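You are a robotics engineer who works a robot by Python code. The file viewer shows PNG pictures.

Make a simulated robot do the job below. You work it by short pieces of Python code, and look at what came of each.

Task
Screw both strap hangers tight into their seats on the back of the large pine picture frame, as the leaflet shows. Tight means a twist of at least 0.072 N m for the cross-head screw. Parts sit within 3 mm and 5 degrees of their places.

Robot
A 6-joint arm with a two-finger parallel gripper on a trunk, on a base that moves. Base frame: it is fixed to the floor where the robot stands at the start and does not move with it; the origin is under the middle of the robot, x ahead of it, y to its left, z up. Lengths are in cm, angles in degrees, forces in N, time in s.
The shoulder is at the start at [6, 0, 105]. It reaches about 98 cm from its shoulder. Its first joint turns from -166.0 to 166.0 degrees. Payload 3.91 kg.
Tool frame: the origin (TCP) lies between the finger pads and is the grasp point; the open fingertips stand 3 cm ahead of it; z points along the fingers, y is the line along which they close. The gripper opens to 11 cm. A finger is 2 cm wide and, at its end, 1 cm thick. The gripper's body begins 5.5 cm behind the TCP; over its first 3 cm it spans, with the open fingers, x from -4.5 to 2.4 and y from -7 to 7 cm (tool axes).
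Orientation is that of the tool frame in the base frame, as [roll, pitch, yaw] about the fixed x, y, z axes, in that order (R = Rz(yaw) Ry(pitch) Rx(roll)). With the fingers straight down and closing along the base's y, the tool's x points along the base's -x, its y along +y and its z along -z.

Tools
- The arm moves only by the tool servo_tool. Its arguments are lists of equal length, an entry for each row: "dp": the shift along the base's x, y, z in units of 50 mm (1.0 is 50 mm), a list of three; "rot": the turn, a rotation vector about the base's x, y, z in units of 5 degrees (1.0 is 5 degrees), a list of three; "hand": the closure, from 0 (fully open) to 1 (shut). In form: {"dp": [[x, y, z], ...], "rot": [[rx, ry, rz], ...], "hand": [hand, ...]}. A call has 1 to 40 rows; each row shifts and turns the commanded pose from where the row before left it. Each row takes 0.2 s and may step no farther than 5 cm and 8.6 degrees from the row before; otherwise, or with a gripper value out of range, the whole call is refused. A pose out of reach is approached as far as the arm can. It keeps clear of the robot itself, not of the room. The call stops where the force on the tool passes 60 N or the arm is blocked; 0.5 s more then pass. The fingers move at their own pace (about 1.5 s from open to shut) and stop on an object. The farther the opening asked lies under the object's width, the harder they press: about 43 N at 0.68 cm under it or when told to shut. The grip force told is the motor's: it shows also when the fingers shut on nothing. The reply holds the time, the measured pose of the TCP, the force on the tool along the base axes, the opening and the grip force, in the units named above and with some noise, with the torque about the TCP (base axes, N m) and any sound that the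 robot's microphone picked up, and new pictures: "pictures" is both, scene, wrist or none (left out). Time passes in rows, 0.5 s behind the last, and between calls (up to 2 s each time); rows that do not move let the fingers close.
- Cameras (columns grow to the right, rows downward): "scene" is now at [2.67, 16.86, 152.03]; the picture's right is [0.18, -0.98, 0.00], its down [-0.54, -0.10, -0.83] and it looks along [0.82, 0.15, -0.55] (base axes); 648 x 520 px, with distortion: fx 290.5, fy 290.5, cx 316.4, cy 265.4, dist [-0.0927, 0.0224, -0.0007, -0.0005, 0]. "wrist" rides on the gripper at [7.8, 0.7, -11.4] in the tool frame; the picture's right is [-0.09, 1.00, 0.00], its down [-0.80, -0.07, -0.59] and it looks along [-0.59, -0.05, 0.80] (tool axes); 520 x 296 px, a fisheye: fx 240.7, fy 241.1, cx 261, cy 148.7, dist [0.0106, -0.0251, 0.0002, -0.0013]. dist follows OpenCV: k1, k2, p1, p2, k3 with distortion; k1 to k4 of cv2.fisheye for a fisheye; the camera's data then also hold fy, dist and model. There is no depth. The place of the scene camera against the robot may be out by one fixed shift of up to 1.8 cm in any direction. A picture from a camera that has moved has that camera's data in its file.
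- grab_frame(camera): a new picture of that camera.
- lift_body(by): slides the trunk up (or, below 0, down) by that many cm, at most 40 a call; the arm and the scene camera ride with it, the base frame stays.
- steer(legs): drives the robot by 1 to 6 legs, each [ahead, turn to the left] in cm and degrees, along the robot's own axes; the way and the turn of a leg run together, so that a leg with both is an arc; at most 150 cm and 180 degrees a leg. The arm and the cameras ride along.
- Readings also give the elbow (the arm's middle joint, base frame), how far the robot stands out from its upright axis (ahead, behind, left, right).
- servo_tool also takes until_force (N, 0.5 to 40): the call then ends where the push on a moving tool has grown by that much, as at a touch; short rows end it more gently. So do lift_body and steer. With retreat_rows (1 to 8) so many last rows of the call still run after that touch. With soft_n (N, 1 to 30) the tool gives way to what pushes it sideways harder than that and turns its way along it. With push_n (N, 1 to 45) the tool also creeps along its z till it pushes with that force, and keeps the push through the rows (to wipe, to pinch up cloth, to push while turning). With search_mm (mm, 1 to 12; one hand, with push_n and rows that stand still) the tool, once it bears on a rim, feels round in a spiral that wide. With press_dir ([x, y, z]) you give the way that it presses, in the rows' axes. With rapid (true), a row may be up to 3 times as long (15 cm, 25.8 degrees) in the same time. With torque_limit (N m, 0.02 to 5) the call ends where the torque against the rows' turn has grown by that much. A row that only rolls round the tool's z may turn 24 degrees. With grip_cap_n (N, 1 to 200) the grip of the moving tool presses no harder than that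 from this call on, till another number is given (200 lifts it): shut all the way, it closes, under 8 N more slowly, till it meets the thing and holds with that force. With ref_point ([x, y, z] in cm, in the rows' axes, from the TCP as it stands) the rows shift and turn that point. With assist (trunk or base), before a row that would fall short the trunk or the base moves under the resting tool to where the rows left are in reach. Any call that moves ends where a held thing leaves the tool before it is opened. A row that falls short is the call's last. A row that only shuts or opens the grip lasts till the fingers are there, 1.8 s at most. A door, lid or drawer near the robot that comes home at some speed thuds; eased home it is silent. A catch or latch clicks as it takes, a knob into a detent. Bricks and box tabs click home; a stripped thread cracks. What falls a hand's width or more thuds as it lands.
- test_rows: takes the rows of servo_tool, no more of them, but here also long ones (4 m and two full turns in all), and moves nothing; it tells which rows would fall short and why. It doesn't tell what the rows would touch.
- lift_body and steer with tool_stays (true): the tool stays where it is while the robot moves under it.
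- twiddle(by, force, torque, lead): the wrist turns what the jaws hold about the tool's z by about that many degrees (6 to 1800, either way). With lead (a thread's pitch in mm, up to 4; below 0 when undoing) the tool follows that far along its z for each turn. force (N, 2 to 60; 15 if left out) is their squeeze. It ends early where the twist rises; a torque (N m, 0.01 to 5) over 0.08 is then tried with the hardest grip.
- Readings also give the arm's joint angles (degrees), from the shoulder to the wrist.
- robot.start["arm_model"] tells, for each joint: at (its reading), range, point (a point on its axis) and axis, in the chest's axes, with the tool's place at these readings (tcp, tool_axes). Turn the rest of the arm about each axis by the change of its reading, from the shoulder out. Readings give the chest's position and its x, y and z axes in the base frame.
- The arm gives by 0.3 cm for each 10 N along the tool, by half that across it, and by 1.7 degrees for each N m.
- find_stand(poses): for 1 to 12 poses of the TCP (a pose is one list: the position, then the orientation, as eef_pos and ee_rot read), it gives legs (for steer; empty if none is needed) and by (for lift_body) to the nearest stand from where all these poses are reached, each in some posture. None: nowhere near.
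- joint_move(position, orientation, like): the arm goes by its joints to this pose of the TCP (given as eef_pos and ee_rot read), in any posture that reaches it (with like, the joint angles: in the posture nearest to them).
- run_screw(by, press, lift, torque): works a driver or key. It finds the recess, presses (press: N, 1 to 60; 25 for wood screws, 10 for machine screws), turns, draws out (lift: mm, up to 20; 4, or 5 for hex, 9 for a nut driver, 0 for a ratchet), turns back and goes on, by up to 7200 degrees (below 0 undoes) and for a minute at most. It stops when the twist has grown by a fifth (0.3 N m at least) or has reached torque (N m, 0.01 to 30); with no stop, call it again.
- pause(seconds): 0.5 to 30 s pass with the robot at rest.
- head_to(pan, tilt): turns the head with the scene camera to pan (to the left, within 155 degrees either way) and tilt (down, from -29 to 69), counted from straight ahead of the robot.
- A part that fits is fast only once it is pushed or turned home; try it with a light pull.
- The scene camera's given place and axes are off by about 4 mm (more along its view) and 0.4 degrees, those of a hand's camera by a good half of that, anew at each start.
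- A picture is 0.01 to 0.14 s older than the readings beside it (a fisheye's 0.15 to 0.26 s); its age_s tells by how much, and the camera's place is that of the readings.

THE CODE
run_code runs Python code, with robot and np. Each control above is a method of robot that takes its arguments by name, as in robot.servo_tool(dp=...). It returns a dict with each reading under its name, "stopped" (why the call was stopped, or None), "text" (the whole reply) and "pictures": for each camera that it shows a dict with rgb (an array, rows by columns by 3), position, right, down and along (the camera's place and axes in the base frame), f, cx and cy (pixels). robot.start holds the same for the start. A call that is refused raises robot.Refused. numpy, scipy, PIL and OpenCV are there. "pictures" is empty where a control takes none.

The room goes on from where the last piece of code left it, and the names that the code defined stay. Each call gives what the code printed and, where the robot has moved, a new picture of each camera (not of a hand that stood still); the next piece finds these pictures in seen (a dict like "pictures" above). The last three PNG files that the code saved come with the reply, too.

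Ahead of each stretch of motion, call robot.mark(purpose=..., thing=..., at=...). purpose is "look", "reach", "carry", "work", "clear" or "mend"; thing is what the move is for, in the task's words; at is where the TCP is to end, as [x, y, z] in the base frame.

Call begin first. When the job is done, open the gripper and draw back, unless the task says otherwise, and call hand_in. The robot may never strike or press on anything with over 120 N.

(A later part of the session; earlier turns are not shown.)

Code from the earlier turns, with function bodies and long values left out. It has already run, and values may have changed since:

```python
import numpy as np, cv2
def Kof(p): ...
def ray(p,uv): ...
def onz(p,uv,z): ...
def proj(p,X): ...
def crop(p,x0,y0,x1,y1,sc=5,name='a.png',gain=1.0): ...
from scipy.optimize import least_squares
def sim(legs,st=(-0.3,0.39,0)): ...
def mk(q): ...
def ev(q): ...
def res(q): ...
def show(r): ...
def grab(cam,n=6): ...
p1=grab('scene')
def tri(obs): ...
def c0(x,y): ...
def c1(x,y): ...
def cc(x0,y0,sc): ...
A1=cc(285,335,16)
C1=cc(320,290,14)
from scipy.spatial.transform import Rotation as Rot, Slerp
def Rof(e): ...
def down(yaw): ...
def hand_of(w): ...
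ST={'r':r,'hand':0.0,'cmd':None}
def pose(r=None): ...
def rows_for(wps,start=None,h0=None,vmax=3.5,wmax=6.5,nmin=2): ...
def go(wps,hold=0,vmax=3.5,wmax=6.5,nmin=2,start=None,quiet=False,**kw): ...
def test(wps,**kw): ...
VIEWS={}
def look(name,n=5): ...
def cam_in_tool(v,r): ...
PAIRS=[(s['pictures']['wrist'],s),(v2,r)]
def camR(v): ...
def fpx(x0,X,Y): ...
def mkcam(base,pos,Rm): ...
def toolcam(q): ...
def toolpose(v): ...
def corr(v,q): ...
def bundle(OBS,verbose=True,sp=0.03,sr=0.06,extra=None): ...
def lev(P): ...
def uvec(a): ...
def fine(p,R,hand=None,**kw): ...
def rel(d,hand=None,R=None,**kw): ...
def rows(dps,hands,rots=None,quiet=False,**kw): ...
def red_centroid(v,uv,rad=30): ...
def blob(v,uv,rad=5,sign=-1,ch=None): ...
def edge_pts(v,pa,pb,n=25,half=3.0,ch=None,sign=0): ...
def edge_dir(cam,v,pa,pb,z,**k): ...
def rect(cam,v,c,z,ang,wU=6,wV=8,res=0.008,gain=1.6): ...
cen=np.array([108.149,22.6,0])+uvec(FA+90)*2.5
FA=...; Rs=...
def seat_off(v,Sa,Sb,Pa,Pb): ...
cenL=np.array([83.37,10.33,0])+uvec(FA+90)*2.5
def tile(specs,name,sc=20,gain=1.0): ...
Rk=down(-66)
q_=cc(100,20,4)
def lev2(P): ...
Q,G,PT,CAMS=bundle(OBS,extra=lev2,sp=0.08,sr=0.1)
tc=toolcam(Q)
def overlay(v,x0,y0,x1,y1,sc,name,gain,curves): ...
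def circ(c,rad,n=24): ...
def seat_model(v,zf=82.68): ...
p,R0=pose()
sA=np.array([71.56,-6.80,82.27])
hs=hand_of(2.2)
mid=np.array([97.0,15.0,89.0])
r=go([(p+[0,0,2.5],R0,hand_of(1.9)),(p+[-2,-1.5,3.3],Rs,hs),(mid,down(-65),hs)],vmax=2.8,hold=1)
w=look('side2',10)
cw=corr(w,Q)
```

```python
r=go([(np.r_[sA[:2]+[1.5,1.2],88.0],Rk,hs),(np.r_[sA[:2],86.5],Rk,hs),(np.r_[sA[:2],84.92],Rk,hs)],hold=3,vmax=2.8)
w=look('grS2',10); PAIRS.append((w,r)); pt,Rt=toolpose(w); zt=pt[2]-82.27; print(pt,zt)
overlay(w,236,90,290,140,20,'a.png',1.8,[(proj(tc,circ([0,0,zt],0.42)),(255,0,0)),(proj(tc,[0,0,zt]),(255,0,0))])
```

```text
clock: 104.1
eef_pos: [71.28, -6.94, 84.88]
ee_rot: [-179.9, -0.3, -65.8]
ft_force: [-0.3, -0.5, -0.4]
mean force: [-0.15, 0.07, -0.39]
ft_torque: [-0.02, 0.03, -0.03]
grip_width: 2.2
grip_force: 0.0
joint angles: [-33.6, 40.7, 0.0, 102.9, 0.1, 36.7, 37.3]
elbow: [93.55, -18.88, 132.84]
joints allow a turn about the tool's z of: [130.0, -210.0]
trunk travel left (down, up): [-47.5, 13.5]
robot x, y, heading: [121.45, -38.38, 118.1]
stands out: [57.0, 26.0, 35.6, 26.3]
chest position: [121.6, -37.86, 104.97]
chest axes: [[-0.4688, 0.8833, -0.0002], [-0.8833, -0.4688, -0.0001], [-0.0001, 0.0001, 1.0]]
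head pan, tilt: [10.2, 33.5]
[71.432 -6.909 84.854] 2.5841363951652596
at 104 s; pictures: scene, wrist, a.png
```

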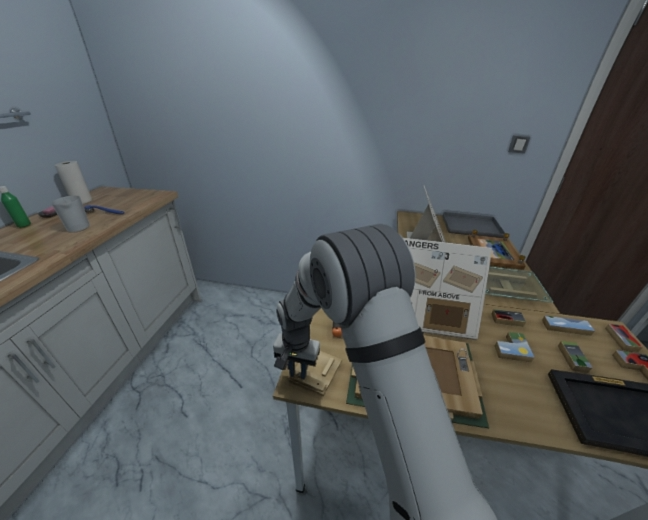

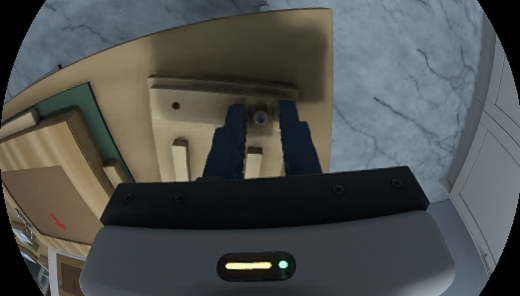

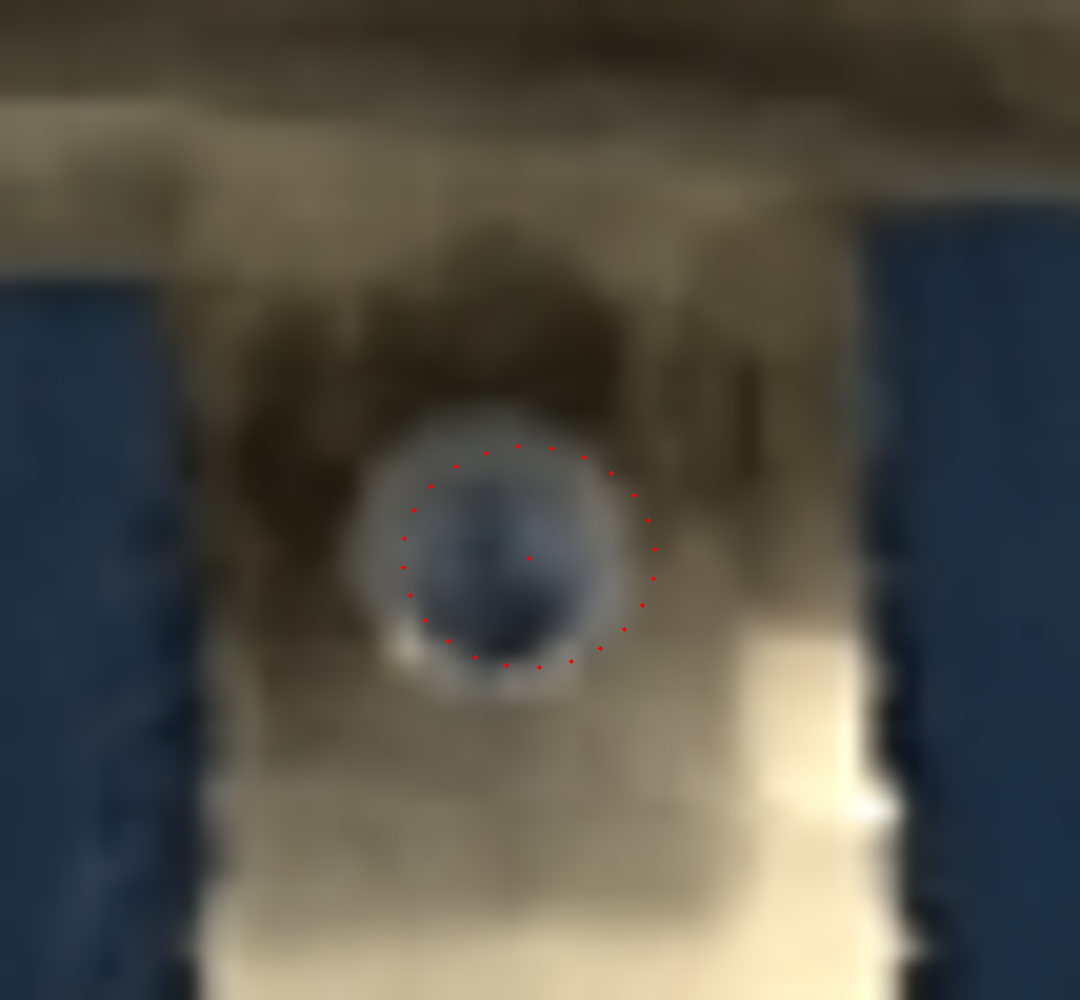

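```python
r=rows([0.10*uvec(24)+0.06*uvec(114)+[0,0,-0.05],[0,0,0],[0,0,0]],[hs]*3,quiet=True); show(r)
w=look('grS2b',10); PAIRS.append((w,r)); pt,Rt=toolpose(w); zt=pt[2]-82.27; print(pt,zt)
overlay(w,236,90,290,140,20,'a.png',1.8,[(proj(tc,circ([0,0,zt],0.42)),(255,0,0)),(proj(tc,[0,0,zt]),(255,0,0))])
```

```text
{'stopped': None, 'clock': 104.8, 'eef_pos': [71.64, -6.81, 84.85], 'ee_rot': [180.0, -0.3, -65.8], 'ft_force': [-0.1, 0.2, -1.2], 'ft_torque': [-0.02, 0.02, -0.03], 'grip_width': 2.2, 'grip_force': 0.1, 'joint angles': [-33.5, 40.5, 0.0, 103.2, 0.2, 36.4, 37.1], 'robot x, y, heading': [121.45, -38.38, 118.1]}
[71.749 -6.802 84.704] 2.4341343913218765
at 105 s; pictures: scene, wrist, a.png
```

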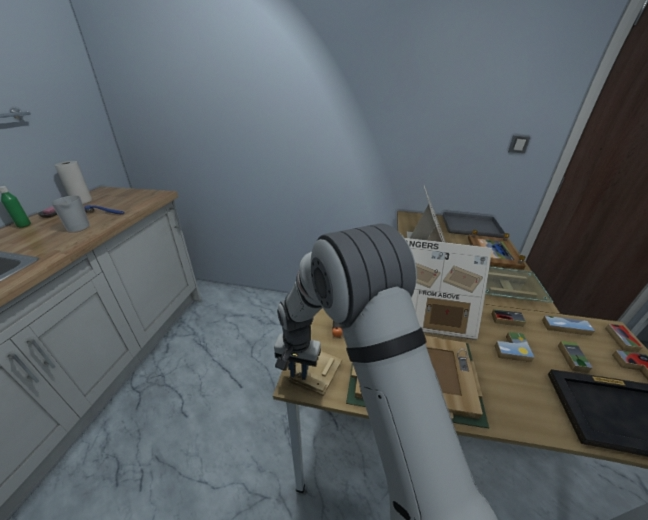

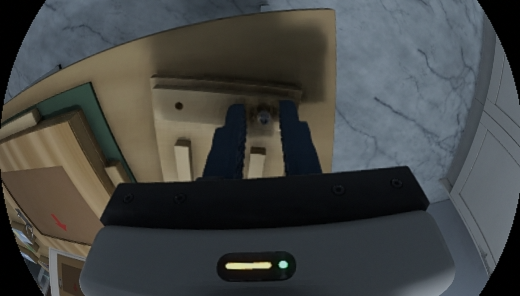

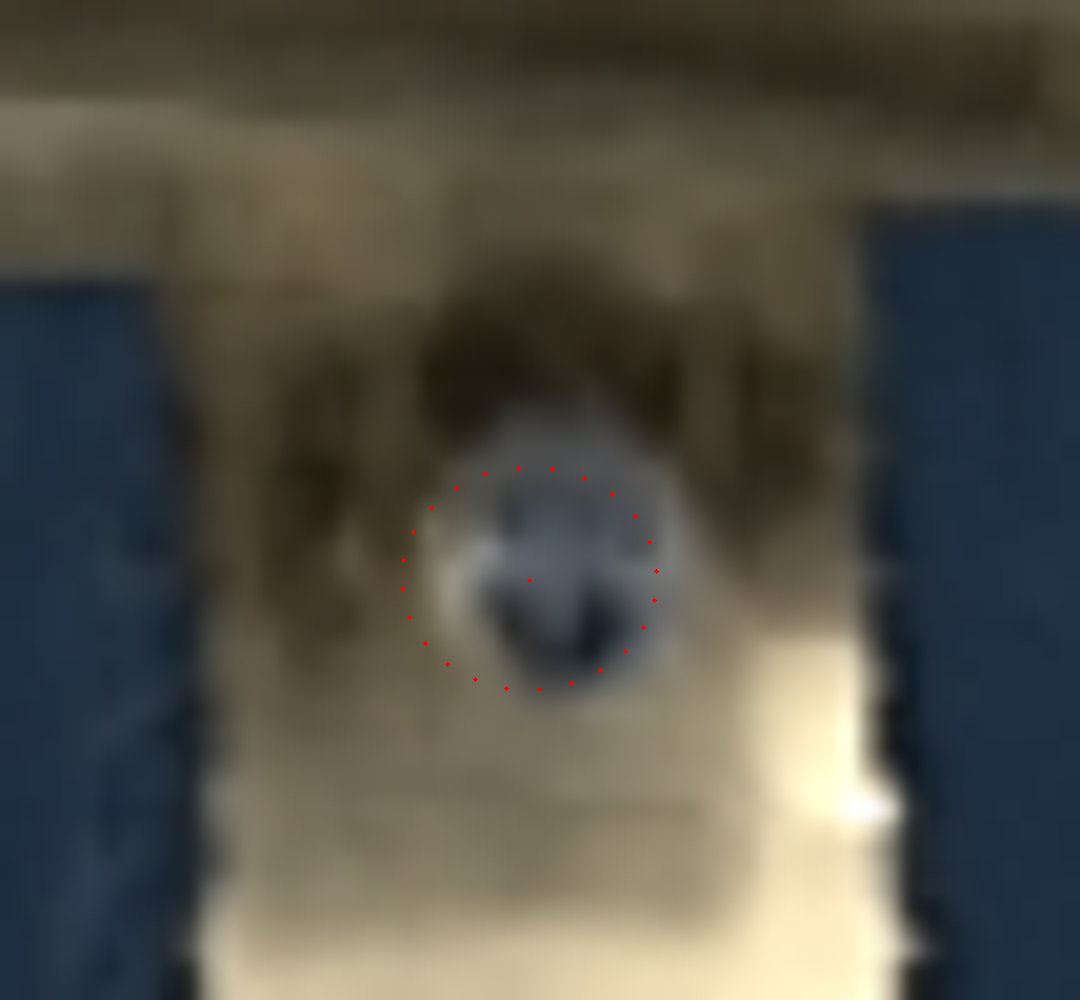

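```python
r=rows([-0.08*uvec(24)+0.02*uvec(114),[0,0,0],[0,0,0]],[hs,1,1],grip_cap_n=35,quiet=True); show(r)
if 0.6<r['grip_width']<1.1:
    p,R0=ST['cmd']; holeL=np.array([82.81,11.48,82.68])
    robot.mark(purpose="carry",thing="second cross-head screw",at=[82.81,11.48,86.0])
    r=go([(p+[0,0,1.0],R0,1),(p+[0,0,2.2],R0,1),(p+[1.5,2,4.2],R0,1),(holeL+[-0.7,-1.5,6.3],Rs,1),(holeL+[0,0,4.9],Rs,1)],hold=3,vmax=2.5)
    w=look('hovI2',10); PAIRS.append((w,r)); print(toolpose(w)[0])
    overlay(w,232,78,292,128,20,'a.png',1.8,[(proj(tc,circ([0,0,2.47],0.42,12)),(255,0,0))]+seat_model(w,82.72))
```

```text
{'stopped': None, 'clock': 106.1, 'eef_pos': [71.6, -6.83, 84.73], 'ee_rot': [-179.9, -0.3, -65.8], 'ft_force': [0.4, -0.6, 0.8], 'ft_torque': [-0.03, 0.01, -0.01], 'grip_width': 0.79, 'grip_force': 33.3, 'joint angles': [-33.5, 40.8, 0.0, 102.8, 0.2, 36.7, 37.1], 'robot x, y, heading': [121.45, -38.38, 118.1]}
clock: 109.2
eef_pos: [82.7, 11.46, 87.4]
ee_rot: [179.8, 0.1, -63.8]
ft_force: [-0.5, -0.6, -0.3]
mean force: [0.21, 0.15, -0.16]
ft_torque: [0.0, -0.03, 0.01]
grip_width: 0.78
grip_force: 33.3
joint angles: [-11.4, 41.0, 0.0, 96.5, 0.1, 42.3, 13.1]
elbow: [100.31, -9.92, 132.18]
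joints allow a turn about the tool's z of: [160.0, -180.0]
trunk travel left (down, up): [-47.5, 13.5]
robot x, y, heading: [121.45, -38.38, 118.1]
stands out: [67.1, 26.0, 26.3, 26.3]
chest position: [121.59, -37.86, 104.97]
chest axes: [[-0.4688, 0.8833, -0.0002], [-0.8833, -0.4688, 0.0], [-0.0001, 0.0002, 1.0]]
head pan, tilt: [10.2, 33.5]
[82.678 11.508 87.363]
at 109 s; pictures: scene, wrist, a.png
```

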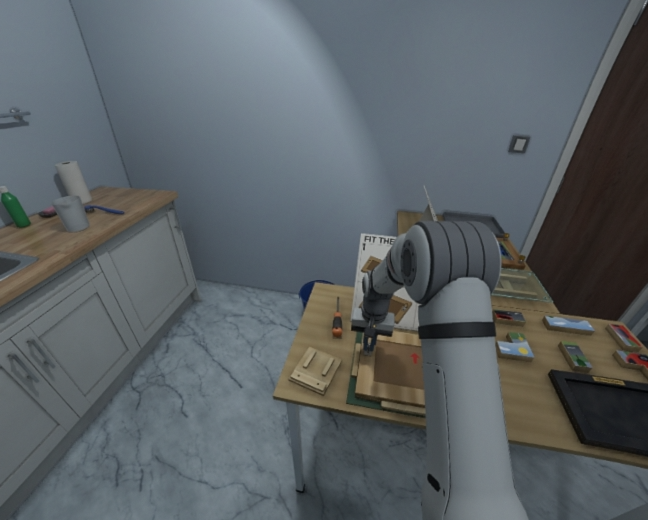

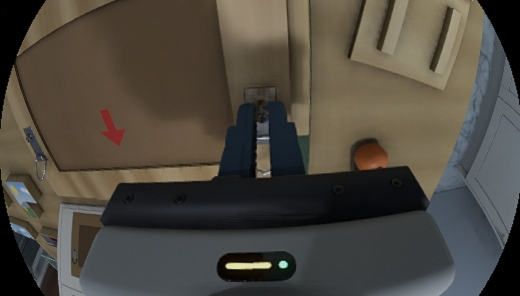

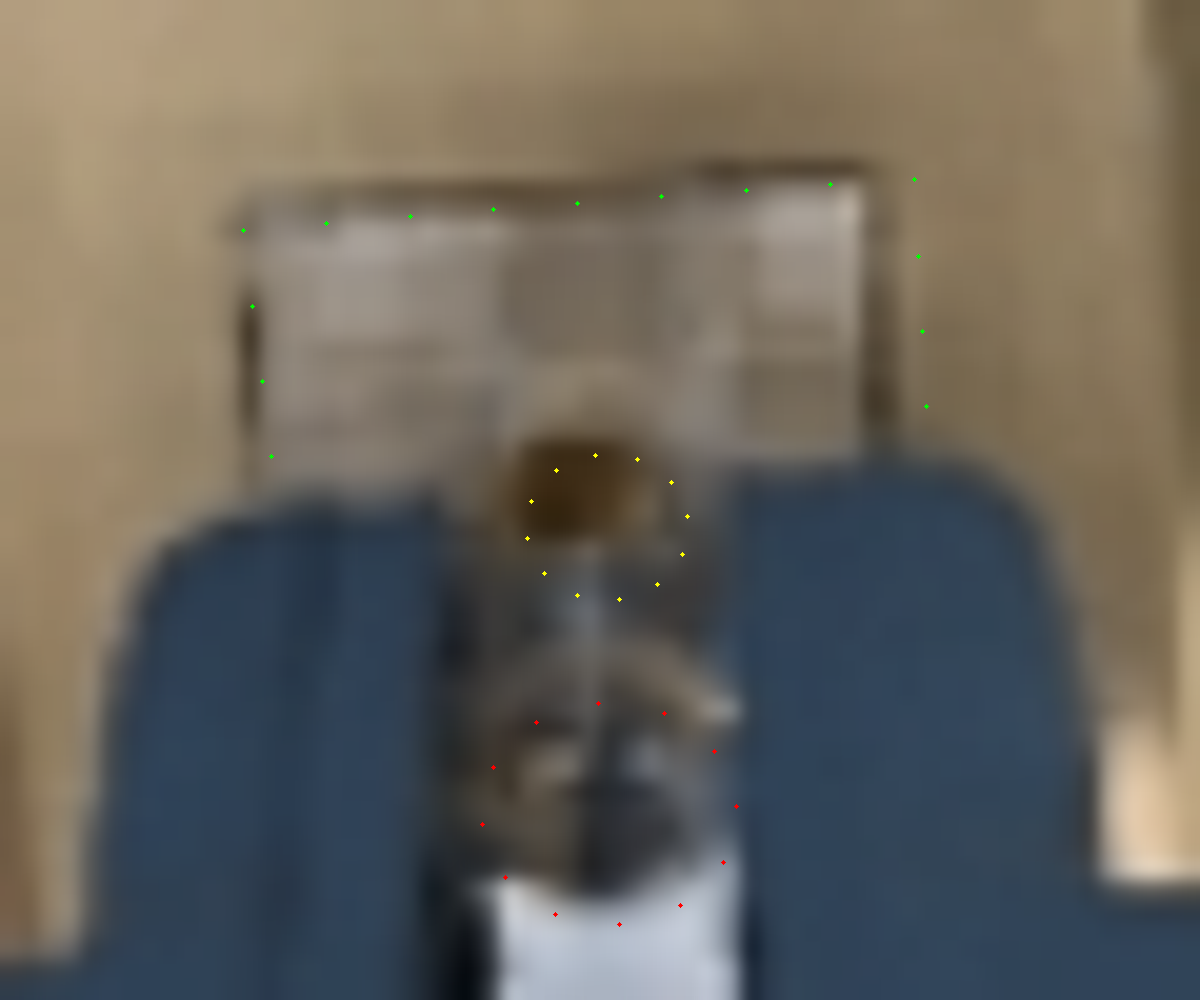

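```python
d=0.02*uvec(FA)-0.04*uvec(FA+90)
r=rows([d+[0,0,-0.22],[0,0,-0.2],[0,0,0],[0,0,0]],[1]*4,quiet=True); show(r)
w=look('lowI2',10); PAIRS.append((w,r)); print(toolpose(w)[0])
overlay(w,232,78,292,128,20,'a.png',1.8,seat_model(w,82.72))
```

```text
{'stopped': None, 'clock': 110.1, 'eef_pos': [82.82, 11.49, 86.97], 'ee_rot': [179.8, 0.1, -63.8], 'ft_force': [-0.8, -0.4, -0.2], 'ft_torque': [-0.01, 0.0, 0.03], 'grip_width': 0.78, 'grip_force': 33.1, 'joint angles': [-11.5, 41.4, 0.0, 96.7, 0.1, 41.8, 13.2], 'robot x, y, heading': [121.45, -38.38, 118.1]}
[82.746 11.478 87.039]
at 110 s; pictures: scene, wrist, a.png
```

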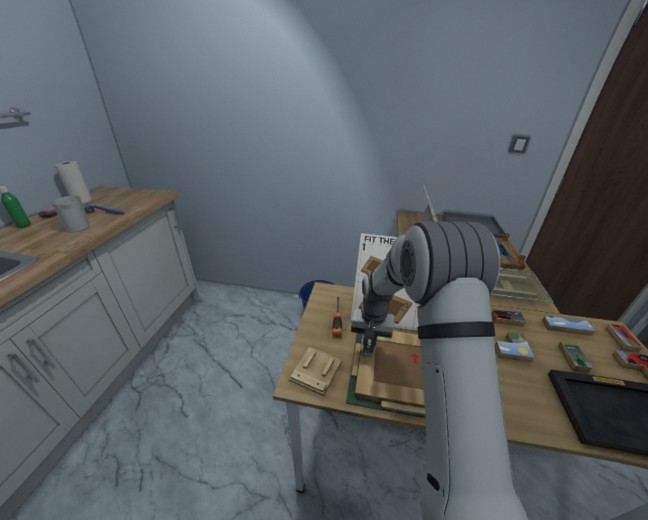

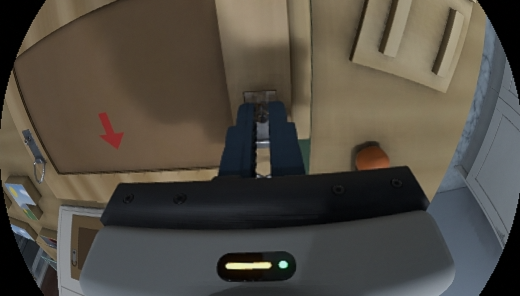

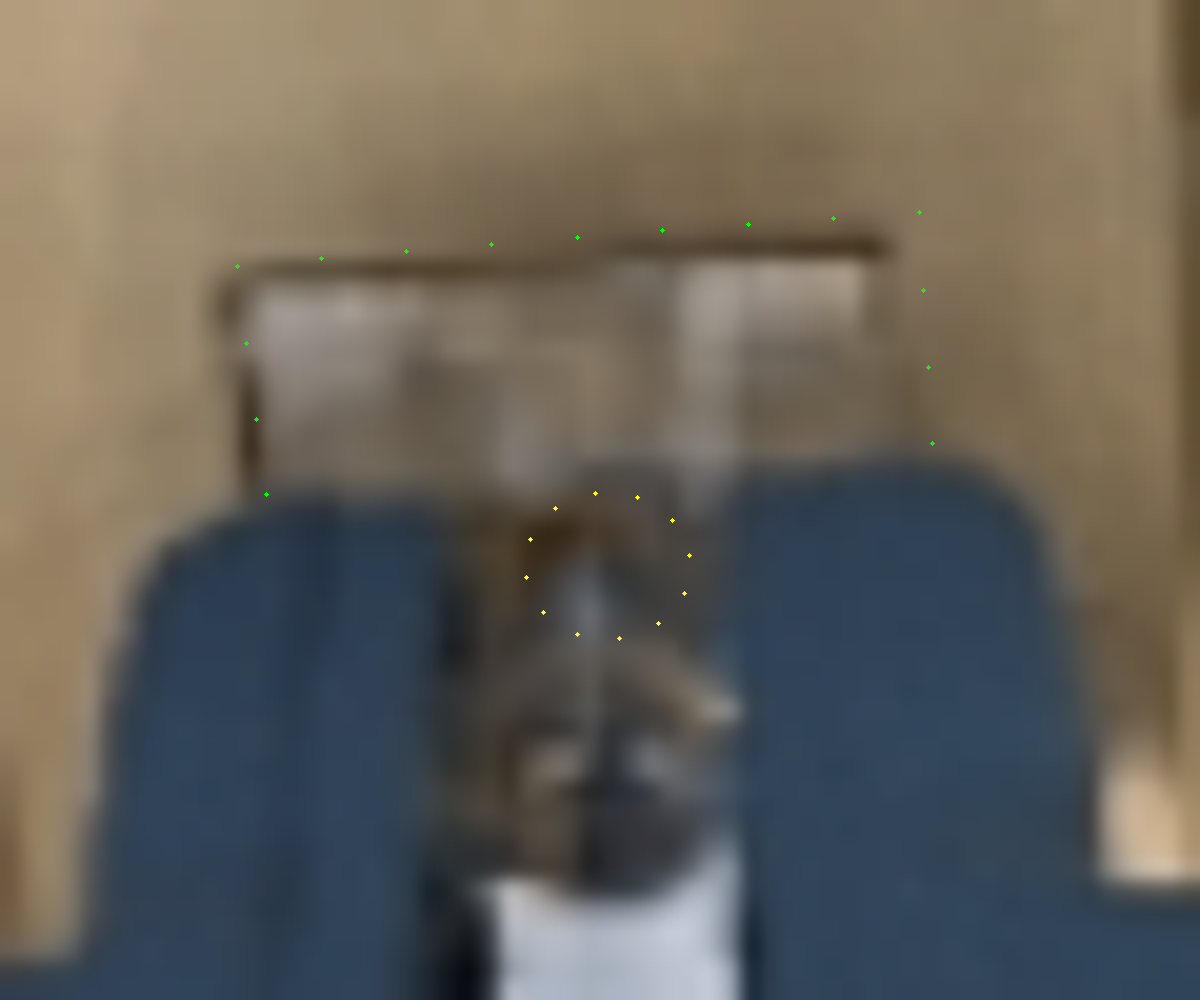

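```python
r=rows([0.06*uvec(FA)+0.03*uvec(FA+90)+[0,0,-0.05]]+[[0,0,-0.1]]*13,[1]*14,until_force=3.0)
w=look('inI2',10); PAIRS.append((w,r)); print(toolpose(w)[0])
overlay(w,232,78,292,128,20,'a.png',1.8,seat_model(w,82.72))
```

```text
clock: 113.2
eef_pos: [82.75, 11.38, 85.88]
ee_rot: [179.8, 0.1, -63.8]
ft_force: [1.4, -1.1, -2.6]
ft_torque: [0.0, -0.01, -0.01]
grip_width: 0.78
grip_force: 33.4
joint angles: [-11.4, 42.2, 0.0, 97.0, 0.1, 40.7, 13.1]
elbow: [100.37, -9.58, 132.21]
joints allow a turn about the tool's z of: [160.0, -180.0]
trunk travel left (down, up): [-47.5, 13.5]
robot x, y, heading: [121.45, -38.38, 118.1]
stands out: [66.9, 26.0, 26.3, 26.3]
chest position: [121.59, -37.85, 104.97]
chest axes: [[-0.4688, 0.8833, -0.0003], [-0.8833, -0.4688, 0.0], [-0.0002, 0.0002, 1.0]]
head pan, tilt: [10.2, 33.5]
stopped in row 13: the force on the tool changed by as much as was asked; the commanded pose now lies on the row's line, as far along as the tool got
[82.832 11.359 86.007]
at 113 s; pictures: scene, wrist, a.png
```

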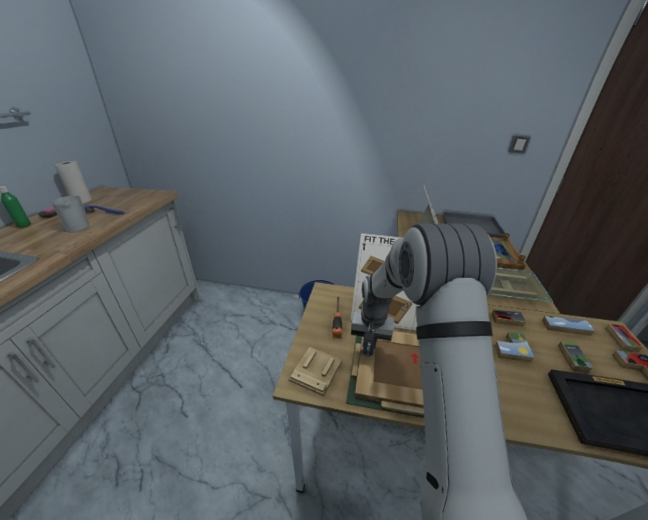

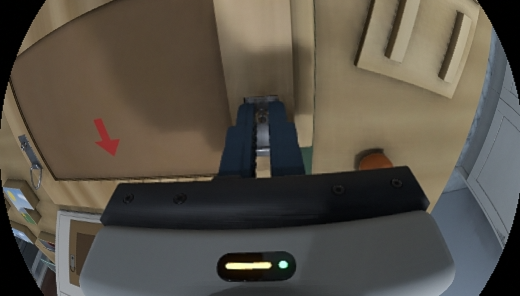

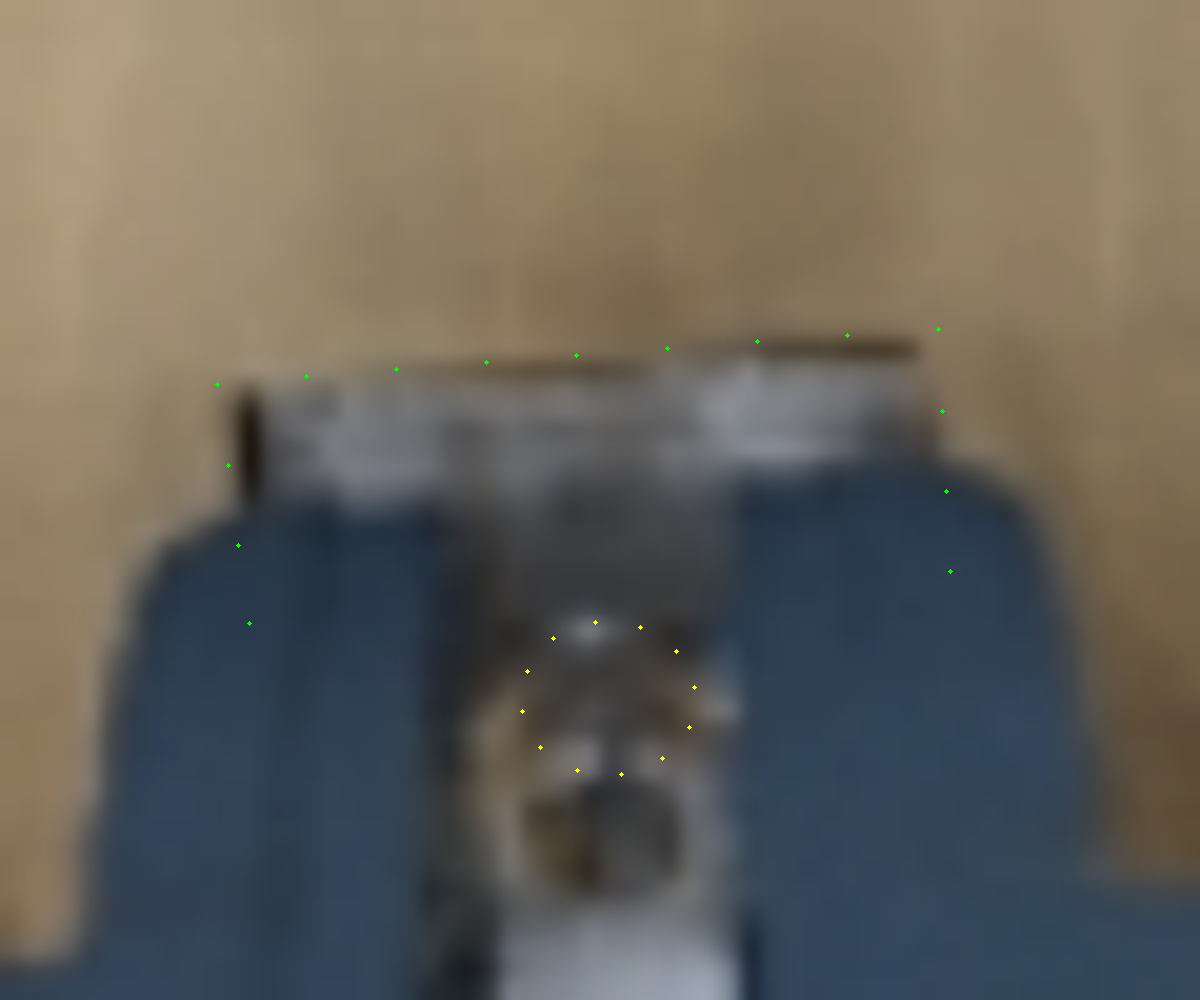

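```python
robot.mark(purpose="work",thing="second cross-head screw",at=[82.8,11.4,85.85])
r=robot.twiddle(by=360,force=15,lead=0.8); ST['r']=r; ST['cmd']=None; ST['hand']=hand_of(1.5); print(r['text'])
w=look('tw2',10); PAIRS.append((w,r)); print(toolpose(w)[0])
crop(w,222,78,302,158,14,'a.png',1.8)
```

```text
clock: 137.8
eef_pos: [82.73, 11.33, 86.0]
ee_rot: [-179.9, 0.2, -64.1]
ft_force: [0.5, 0.5, -0.1]
mean force: [0.1, -0.18, 0.27]
ft_torque: [-0.02, 0.04, 0.0]
grip_width: 1.51
grip_force: 0.1
joint angles: [-11.5, 42.3, 0.0, 97.1, -0.2, 40.5, 13.8]
elbow: [100.37, -9.58, 132.21]
trunk travel left (down, up): [-47.5, 13.5]
robot x, y, heading: [121.45, -38.38, 118.1]
stands out: [66.9, 26.0, 26.3, 26.3]
chest position: [121.59, -37.86, 104.97]
chest axes: [[-0.4688, 0.8833, -0.0002], [-0.8833, -0.4688, 0.0], [-0.0001, 0.0002, 1.0]]
head pan, tilt: [10.2, 33.5]
fingers rolled: 360.0
strokes: 4
[82.874 11.459 85.864]
at 138 s; pictures: scene, wrist, a.png
```

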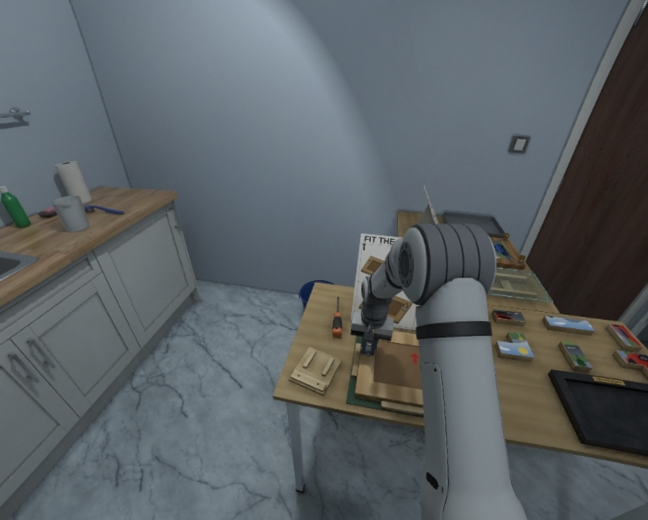

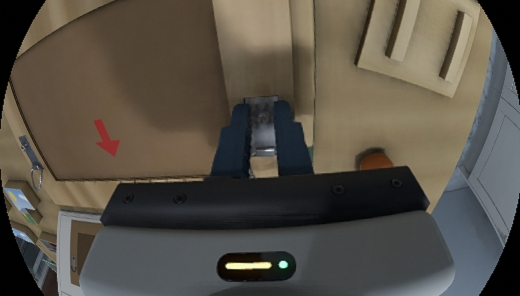

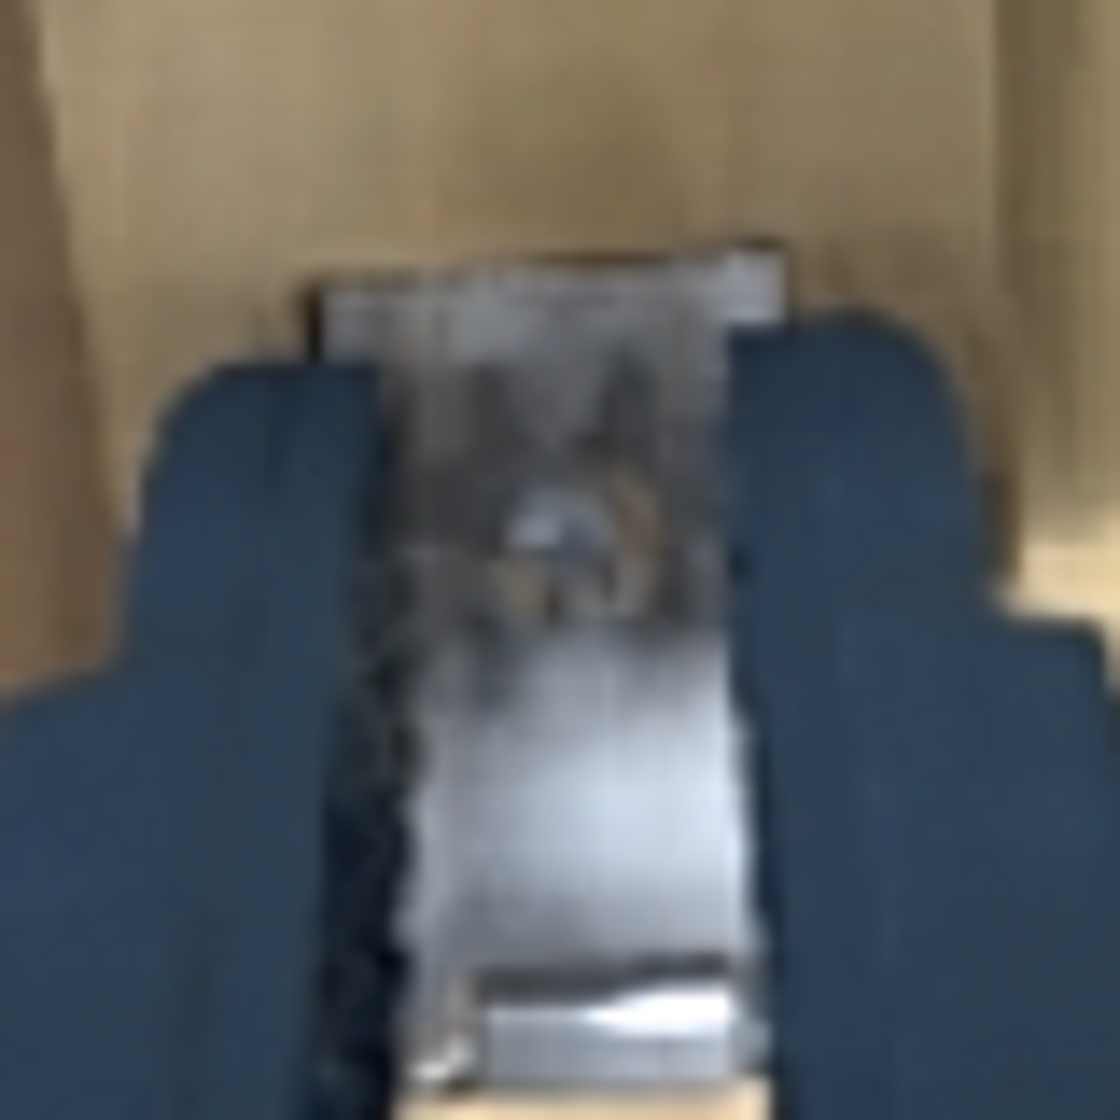

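```python
crop(VIEWS['sideR'],420,100,510,230,9,'a.png',1.5)
crop(VIEWS['side2'],410,130,490,230,10,'b.png',1.5)
crop(VIEWS['hovL'],330,105,400,180,14,'c.png',1.5)
```

```text
at 138 s; pictures: a.png, b.png, c.png
```

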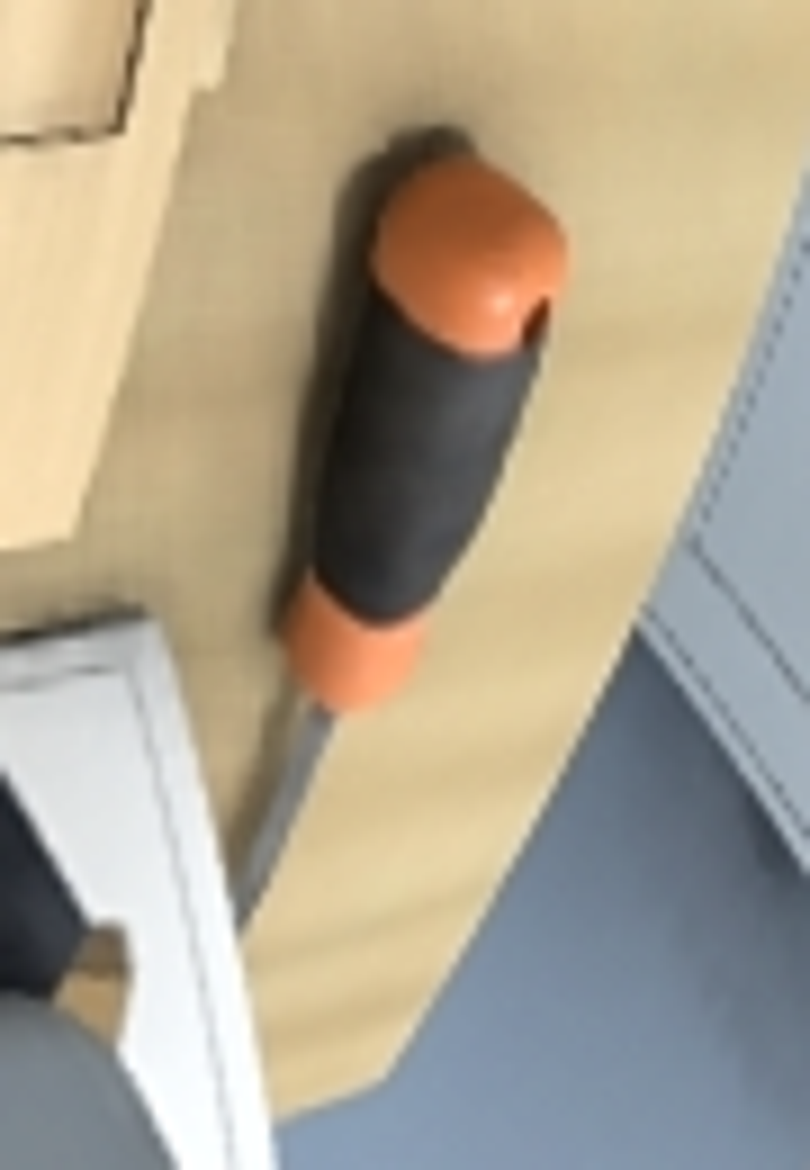

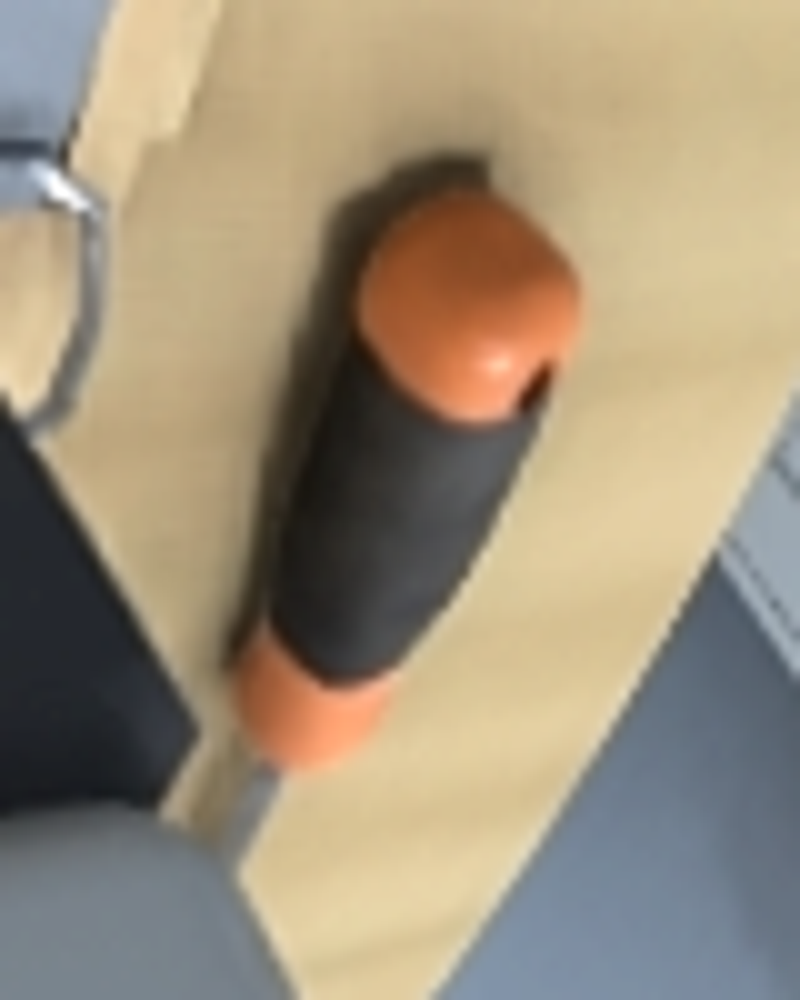

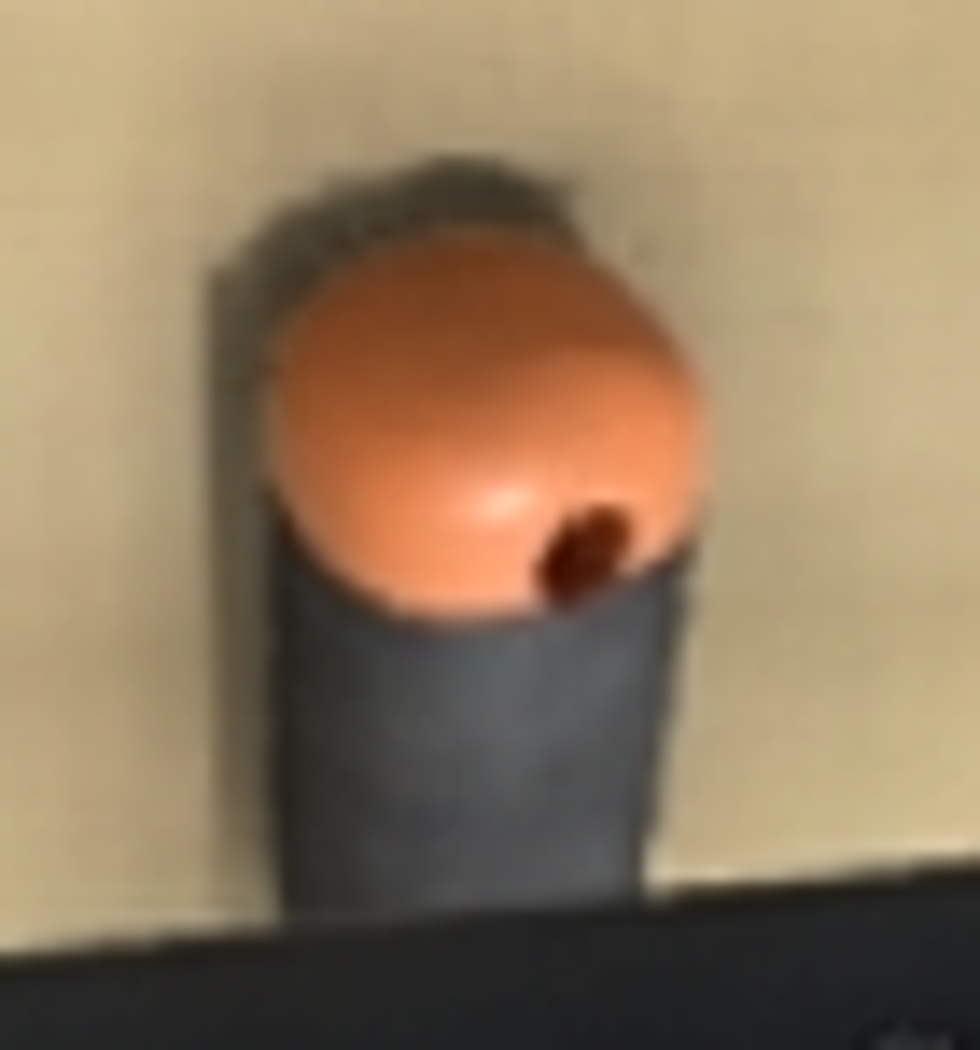

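```python
# correct the scene camera from the points known by the wrist camera
SP=[(PT['fFL'],c1(482,648)),(PT['fFR'],c1(1245,772)),(PT['hL'],c1(556,404)),(PT['hR'],c1(1133,494)),(PT['sA'],A1(218,633)),(PT['sB'],A1(528,768)),(PT['mFL'],c1(428,709)),(PT['mFR'],c1(1283,857)),(PT['iBL'],c1(610,328)),(PT['iFL'],c1(594,576)),(PT['iFR'],c1(1120,662))]
def scam(p,x): return mkcam(p,p['position']+x[:3],Rot.from_rotvec(x[3:],degrees=True).as_matrix()@camR(p))
sol=least_squares(lambda x:np.r_[np.concatenate([proj(scam(p1,x),X)[0]-uv for X,uv in SP])/0.4,x[:3]/1.5,x[3:]/0.4],np.zeros(6)); XS=sol.x; print(XS,np.abs(sol.fun[:-6]*0.4).max())
ps=scam(p1,XS); ZT=79.85
print('tip, collar, cap',onz(ps,[C1(254,92),C1(248,310),C1(243,590)],ZT+1.5))
a9=cc(420,100,9); b10=cc(410,130,10); c14=cc(330,105,14)
cs=lambda n:corr(VIEWS[n],Q)
print('hole',tri([(cs('sideR'),a9(536,320)),(cs('side2'),b10(538,388)),(cs('hovL'),c14(583,556))]))
print('cap centre',tri([(cs('sideR'),a9(468,250)),(cs('side2'),b10(468,300)),(cs('hovL'),c14(485,425))]))
d1,d2=ray(cs('hovL'),[c14(268,440),c14(705,440)]); X=tri([(cs('sideR'),a9(468,250)),(cs('side2'),b10(468,300)),(cs('hovL'),c14(485,425))])[0]
print('dia',np.arccos(d1@d2)*np.linalg.norm(X-cs('hovL')['position']))
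print('shaft sideR',onz(cs('sideR'),[a9(320,712),a9(238,920)],ZT+1.5),'collar',onz(cs('sideR'),a9(352,660),ZT+1.5))
print('table edge',onz(cs('hovS1'),[q_(0,202),q_(600,58),q_(1200,42),q_(1128,585)],ZT))
print('table front (scene)',onz(ps,[(274,396),(380,417),(640,465)],ZT))
print('leaflet foot',onz(cs('sideR'),a9(158,617),ZT+.1),'back corner',onz(cs('sideR'),a9(385,1078),ZT))
print('board',PT['boardFR'],PT['boardBR'],onz(cs('hovL'),[(340,37),(430,70)],80.63))
```

```text
[ 0.114  1.075 -0.826 -0.075 -0.368  0.124] 0.503520548456379
tip, collar, cap [[60.273 28.415 81.35 ]
 [65.013 21.358 81.35 ]
 [70.349 13.536 81.35 ]]
hole (array([70.22 , 13.161, 83.229]), [0.12, 0.09, 0.03])
cap centre (array([70.415, 13.163, 81.537]), [0.14, 0.07, 0.08])
dia 3.4037058112329603
shaft sideR [[65.554 21.365 81.35 ]
 [62.597 26.17  81.35 ]] collar [65.814 20.206 81.35 ]
table edge [[ 91.688  -4.382  79.85 ]
 [ 79.923 -10.137  79.85 ]
 [ 69.585 -15.099  79.85 ]
 [ 63.477  -2.953  79.85 ]]
table front (scene) [[ 69.92  -14.869  79.85 ]
 [ 95.072  -2.528  79.85 ]
 [149.128  23.138  79.85 ]]
leaflet foot [69.75  21.437 79.95 ] back corner [46.688 31.283 79.85 ]
board [80.192 -6.666 80.627] [77.408  5.917 80.638] [[77.566  5.609 80.63 ]
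 [66.746  3.47  80.63 ]]
at 138 s; pictures: none, as the robot has not moved
```

```python
TO=np.array([69.6,-15.1,0]); TA=25.85
def tuv(u,v,z): return TO+u*uvec(TA)+v*uvec(TA+90)+np.array([0,0,z])
def touv(P): P=np.array(P)-TO; return np.array([P@uvec(TA),P@uvec(TA+90),P[2]])
def tilt(psi,phi):
    f=np.radians(phi); k=np.array([0,0,1.]); z=np.sin(f)*uvec(psi)-np.cos(f)*k; x=-np.cos(f)*uvec(psi)-np.sin(f)*k
    return Rot.from_matrix(np.stack([x,np.cross(z,x),z],1))
def tcp_from_tip(tipc,R): return np.array(tipc)-3*R.as_matrix()[:,2]
for k in ('boardFR','boardBR','stripFR','mFL','fFL','stL'): print(k,touv(PT[k]))
butt=np.array([71.1,12.1,81.5]); psi=123.3; print(touv(butt))
R20=tilt(psi,20); tipc=butt+5.2*uvec(psi); tipc[2]=ZT+1.05; gD=tcp_from_tip(tipc,R20); hovD=gD-6*R20.as_matrix()[:,2]
p,R0=pose(); hD=hand_of(5.6)
pe=TA+90; eT=tcp_from_tip(tuv(17.3,2.7,ZT+1.05),tilt(pe,20)); eH=tcp_from_tip(tuv(17.3,4.3,ZT+1.65),tilt(pe,90))
def test_long(wps):
    p,R=pose(); dp=[];rot=[]
    for q,Rq in wps:
        dp.append(((q-p)/5).tolist()); rot.append(((Rq*R.inv()).as_rotvec(degrees=True)/5).tolist()); p,R=q,Rq
    print(robot.test_rows(dp=dp,rot=rot,hand=[0.5]*len(dp))['text'])
test_long([(p+[0,0,3.5],R0),(hovD,R20),(gD,R20),(gD+[0,0,5],R20),(eT+[0,0,5],tilt(pe,20)),(eT,tilt(pe,20)),(tcp_from_tip(tuv(17.3,3.5,ZT+1.8),tilt(pe,55)),tilt(pe,55)),(eH,tilt(pe,90)),(eH+[0,0,8],tilt(pe,90)),(tuv(20,10,98),tilt(pe,45)),(np.array([82.8,11.45,100]),tilt(pe,0)),(np.array([107.6,23.6,100]),tilt(pe,0))])
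print(gD,hovD,eT,eH)
```

```text
boardFR [13.21   2.971 80.627]
boardBR [16.19  15.509 80.638]
stripFR [12.866  3.558 81.428]
mFL [19.403  2.074 80.168]
fFL [21.356  4.071 82.697]
stL [19.706 10.064 81.385]
[13.21  23.824 81.5  ]
would fall short: row 7, 8, 9, 10 (row 7: joint 6 at its end (1 is at the shoulder); short by 0.5 cm and 18.0 degrees; another posture of the arm reaches the last pose; with assist the robot looks for a place from which the rows are in reach)
[68.808 15.589 83.719] [69.935 13.873 89.357] [84.439 -6.05  83.719] [84.602 -6.387 81.5  ]
at 138 s; pictures: scene, wrist
```

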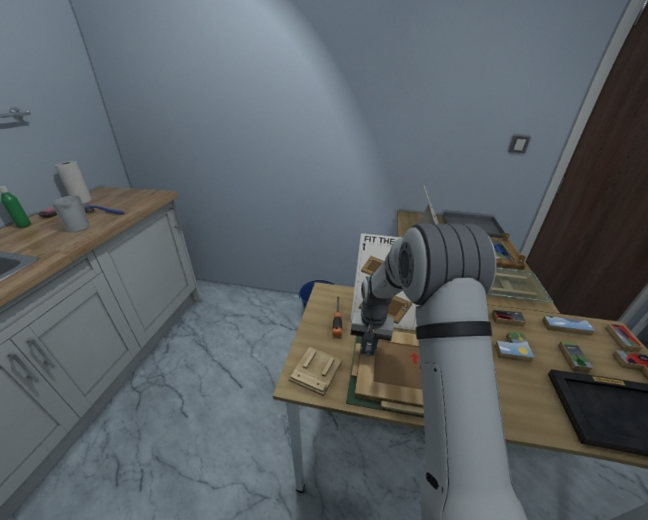

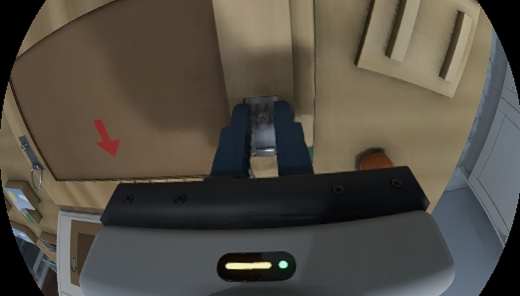

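```python
AM=robot.start['arm_model']; AT=np.array(AM['at']); AXS=np.array(AM['axis']); PTS=np.array(AM['point']); RNG=np.array(AM['range'])
def fk(q,chest=None,links=False):
    r_=ST['r']; cp=np.array(r_['chest position']) if chest is None else chest[0]; cR=np.array(r_['chest axes']).T if chest is None else chest[1]
    R=np.eye(3); t=np.zeros(3); L=[]
    for i in range(7):
        L.append(cp+cR@(R@PTS[i]+t))
        if np.linalg.norm(AXS[i])<.5: continue
        Ri=Rot.from_rotvec(AXS[i]/np.linalg.norm(AXS[i])*np.radians(q[i]-AT[i])).as_matrix(); ti=PTS[i]-Ri@PTS[i]; t=R@ti+t; R=R@Ri
    P=cp+cR@(R@np.array(AM['tcp'])+t); Rt=cR@R@np.array(AM['tool_axes']).T
    return (P,Rt,L) if links else (P,Rt)
print(fk(ST['r']['joint angles'])[0],ST['r']['eef_pos'])
IDX=[0,1,3,4,5,6]
def ik(P,R,q0,chest=None):
    def full(x): q=np.zeros(7); q[IDX]=x; return q
    def f(x):
        p,Rt=fk(full(x),chest); return np.r_[p-P,Rot.from_matrix(Rt@R.as_matrix().T).as_rotvec(degrees=True)*0.5,1e-3*(x-np.array(q0)[IDX])]
    so=least_squares(f,np.array(q0,float)[IDX]); return full(so.x)
def track(wps,q0,chest=None,n=12,show_all=False):
    q=np.array(q0,float); p,Rm=fk(q,chest); R=Rot.from_matrix(Rm)
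    for P,Rq in wps:
        sl=Slerp([0,1],Rot.concatenate([R,Rq])); mx=0
        for a in np.linspace(0,1,n+1)[1:]:
            qn=ik(p+a*(P-p),sl(a),q,chest); mx=max(mx,np.abs(qn-q).max()); q=qn
        print(np.round(q[IDX],0),'maxstep',round(mx),'OUT' if ((q<RNG[:,0]-1e-6)|(q>RNG[:,1]+1e-6)).any() else ''); p,R=P,Rq
    return q
p,R0=pose()
W=[(p+[0,0,3.5],R0),(hovD,R20),(gD,R20),(gD+[0,0,5],R20),(eT+[0,0,5],tilt(pe,20)),(eT,tilt(pe,20)),(tcp_from_tip(tuv(17.3,3.5,ZT+1.8),tilt(pe,55)),tilt(pe,55)),(eH,tilt(pe,90)),(eH+[0,0,8],tilt(pe,90)),(tuv(20,10,98),tilt(pe,45)),(np.array([82.8,11.45,100]),tilt(pe,0)),(np.array([107.6,23.6,100]),tilt(pe,0))]
q=track(W,ST['r']['joint angles']); print(touv(fk(q,links=True)[2][1]))
print('other branch'); 
for P,R in W[1:]: print(np.round(ik(P,R,[-30,30,0,110,60,-60,0])[IDX]))
```

```text
[82.787 11.242 85.883] [82.73, 11.33, 86.0]
[-11.  39.  96.  -0.  44.  14.] maxstep 0 
[-20.  45.  88. -10.  28.  23.] maxstep 1 
[-20.  52.  83. -11.  26.  23.] maxstep 1 
[-20.  47.  83. -10.  30.  22.] maxstep 0 
[-29.  23. 134. -59.  12.  88.] maxstep 9 
[-29.  30. 134. -98.  10. 128.] maxstep 4 
[ -40.   42.  145. -141.   60.  185.] maxstep 17 OUT
[ -45.   68.  137. -130.  107.  199.] maxstep 4 OUT
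[ -45.   53.  145. -131.  102.  194.] maxstep 1 OUT
[ -25.   16.  134. -120.   22.  141.] maxstep 11 
[-11.  31.  92.  -0.  57.  13.] maxstep 26 
[ 17.  31.  91.   0.  58. -15.] maxstep 2 
[ 36.644 -37.155 104.989]
other branch
[-20.  45.  88. -10.  28.  23.]
[-20.  52.  83. -11.  26.  23.]
[-20.  47.  83. -10.  30.  22.]
[-29.  23. 134. 121. -12. -92.]
[-29.  30. 134.  82. -10. -52.]
[-40.  42. 145.  39. -60.   5.]
[ -45.   68.  137.   50. -107.   19.]
[ -45.   53.  145.   49. -102.   14.]
[-25.  16. 134.  60. -22. -39.]
[-11.  31.  92.  -0.  57.  13.]
[ 17.  31.  91.   0.  58. -15.]
at 138 s; pictures: none, as the robot has not moved
```

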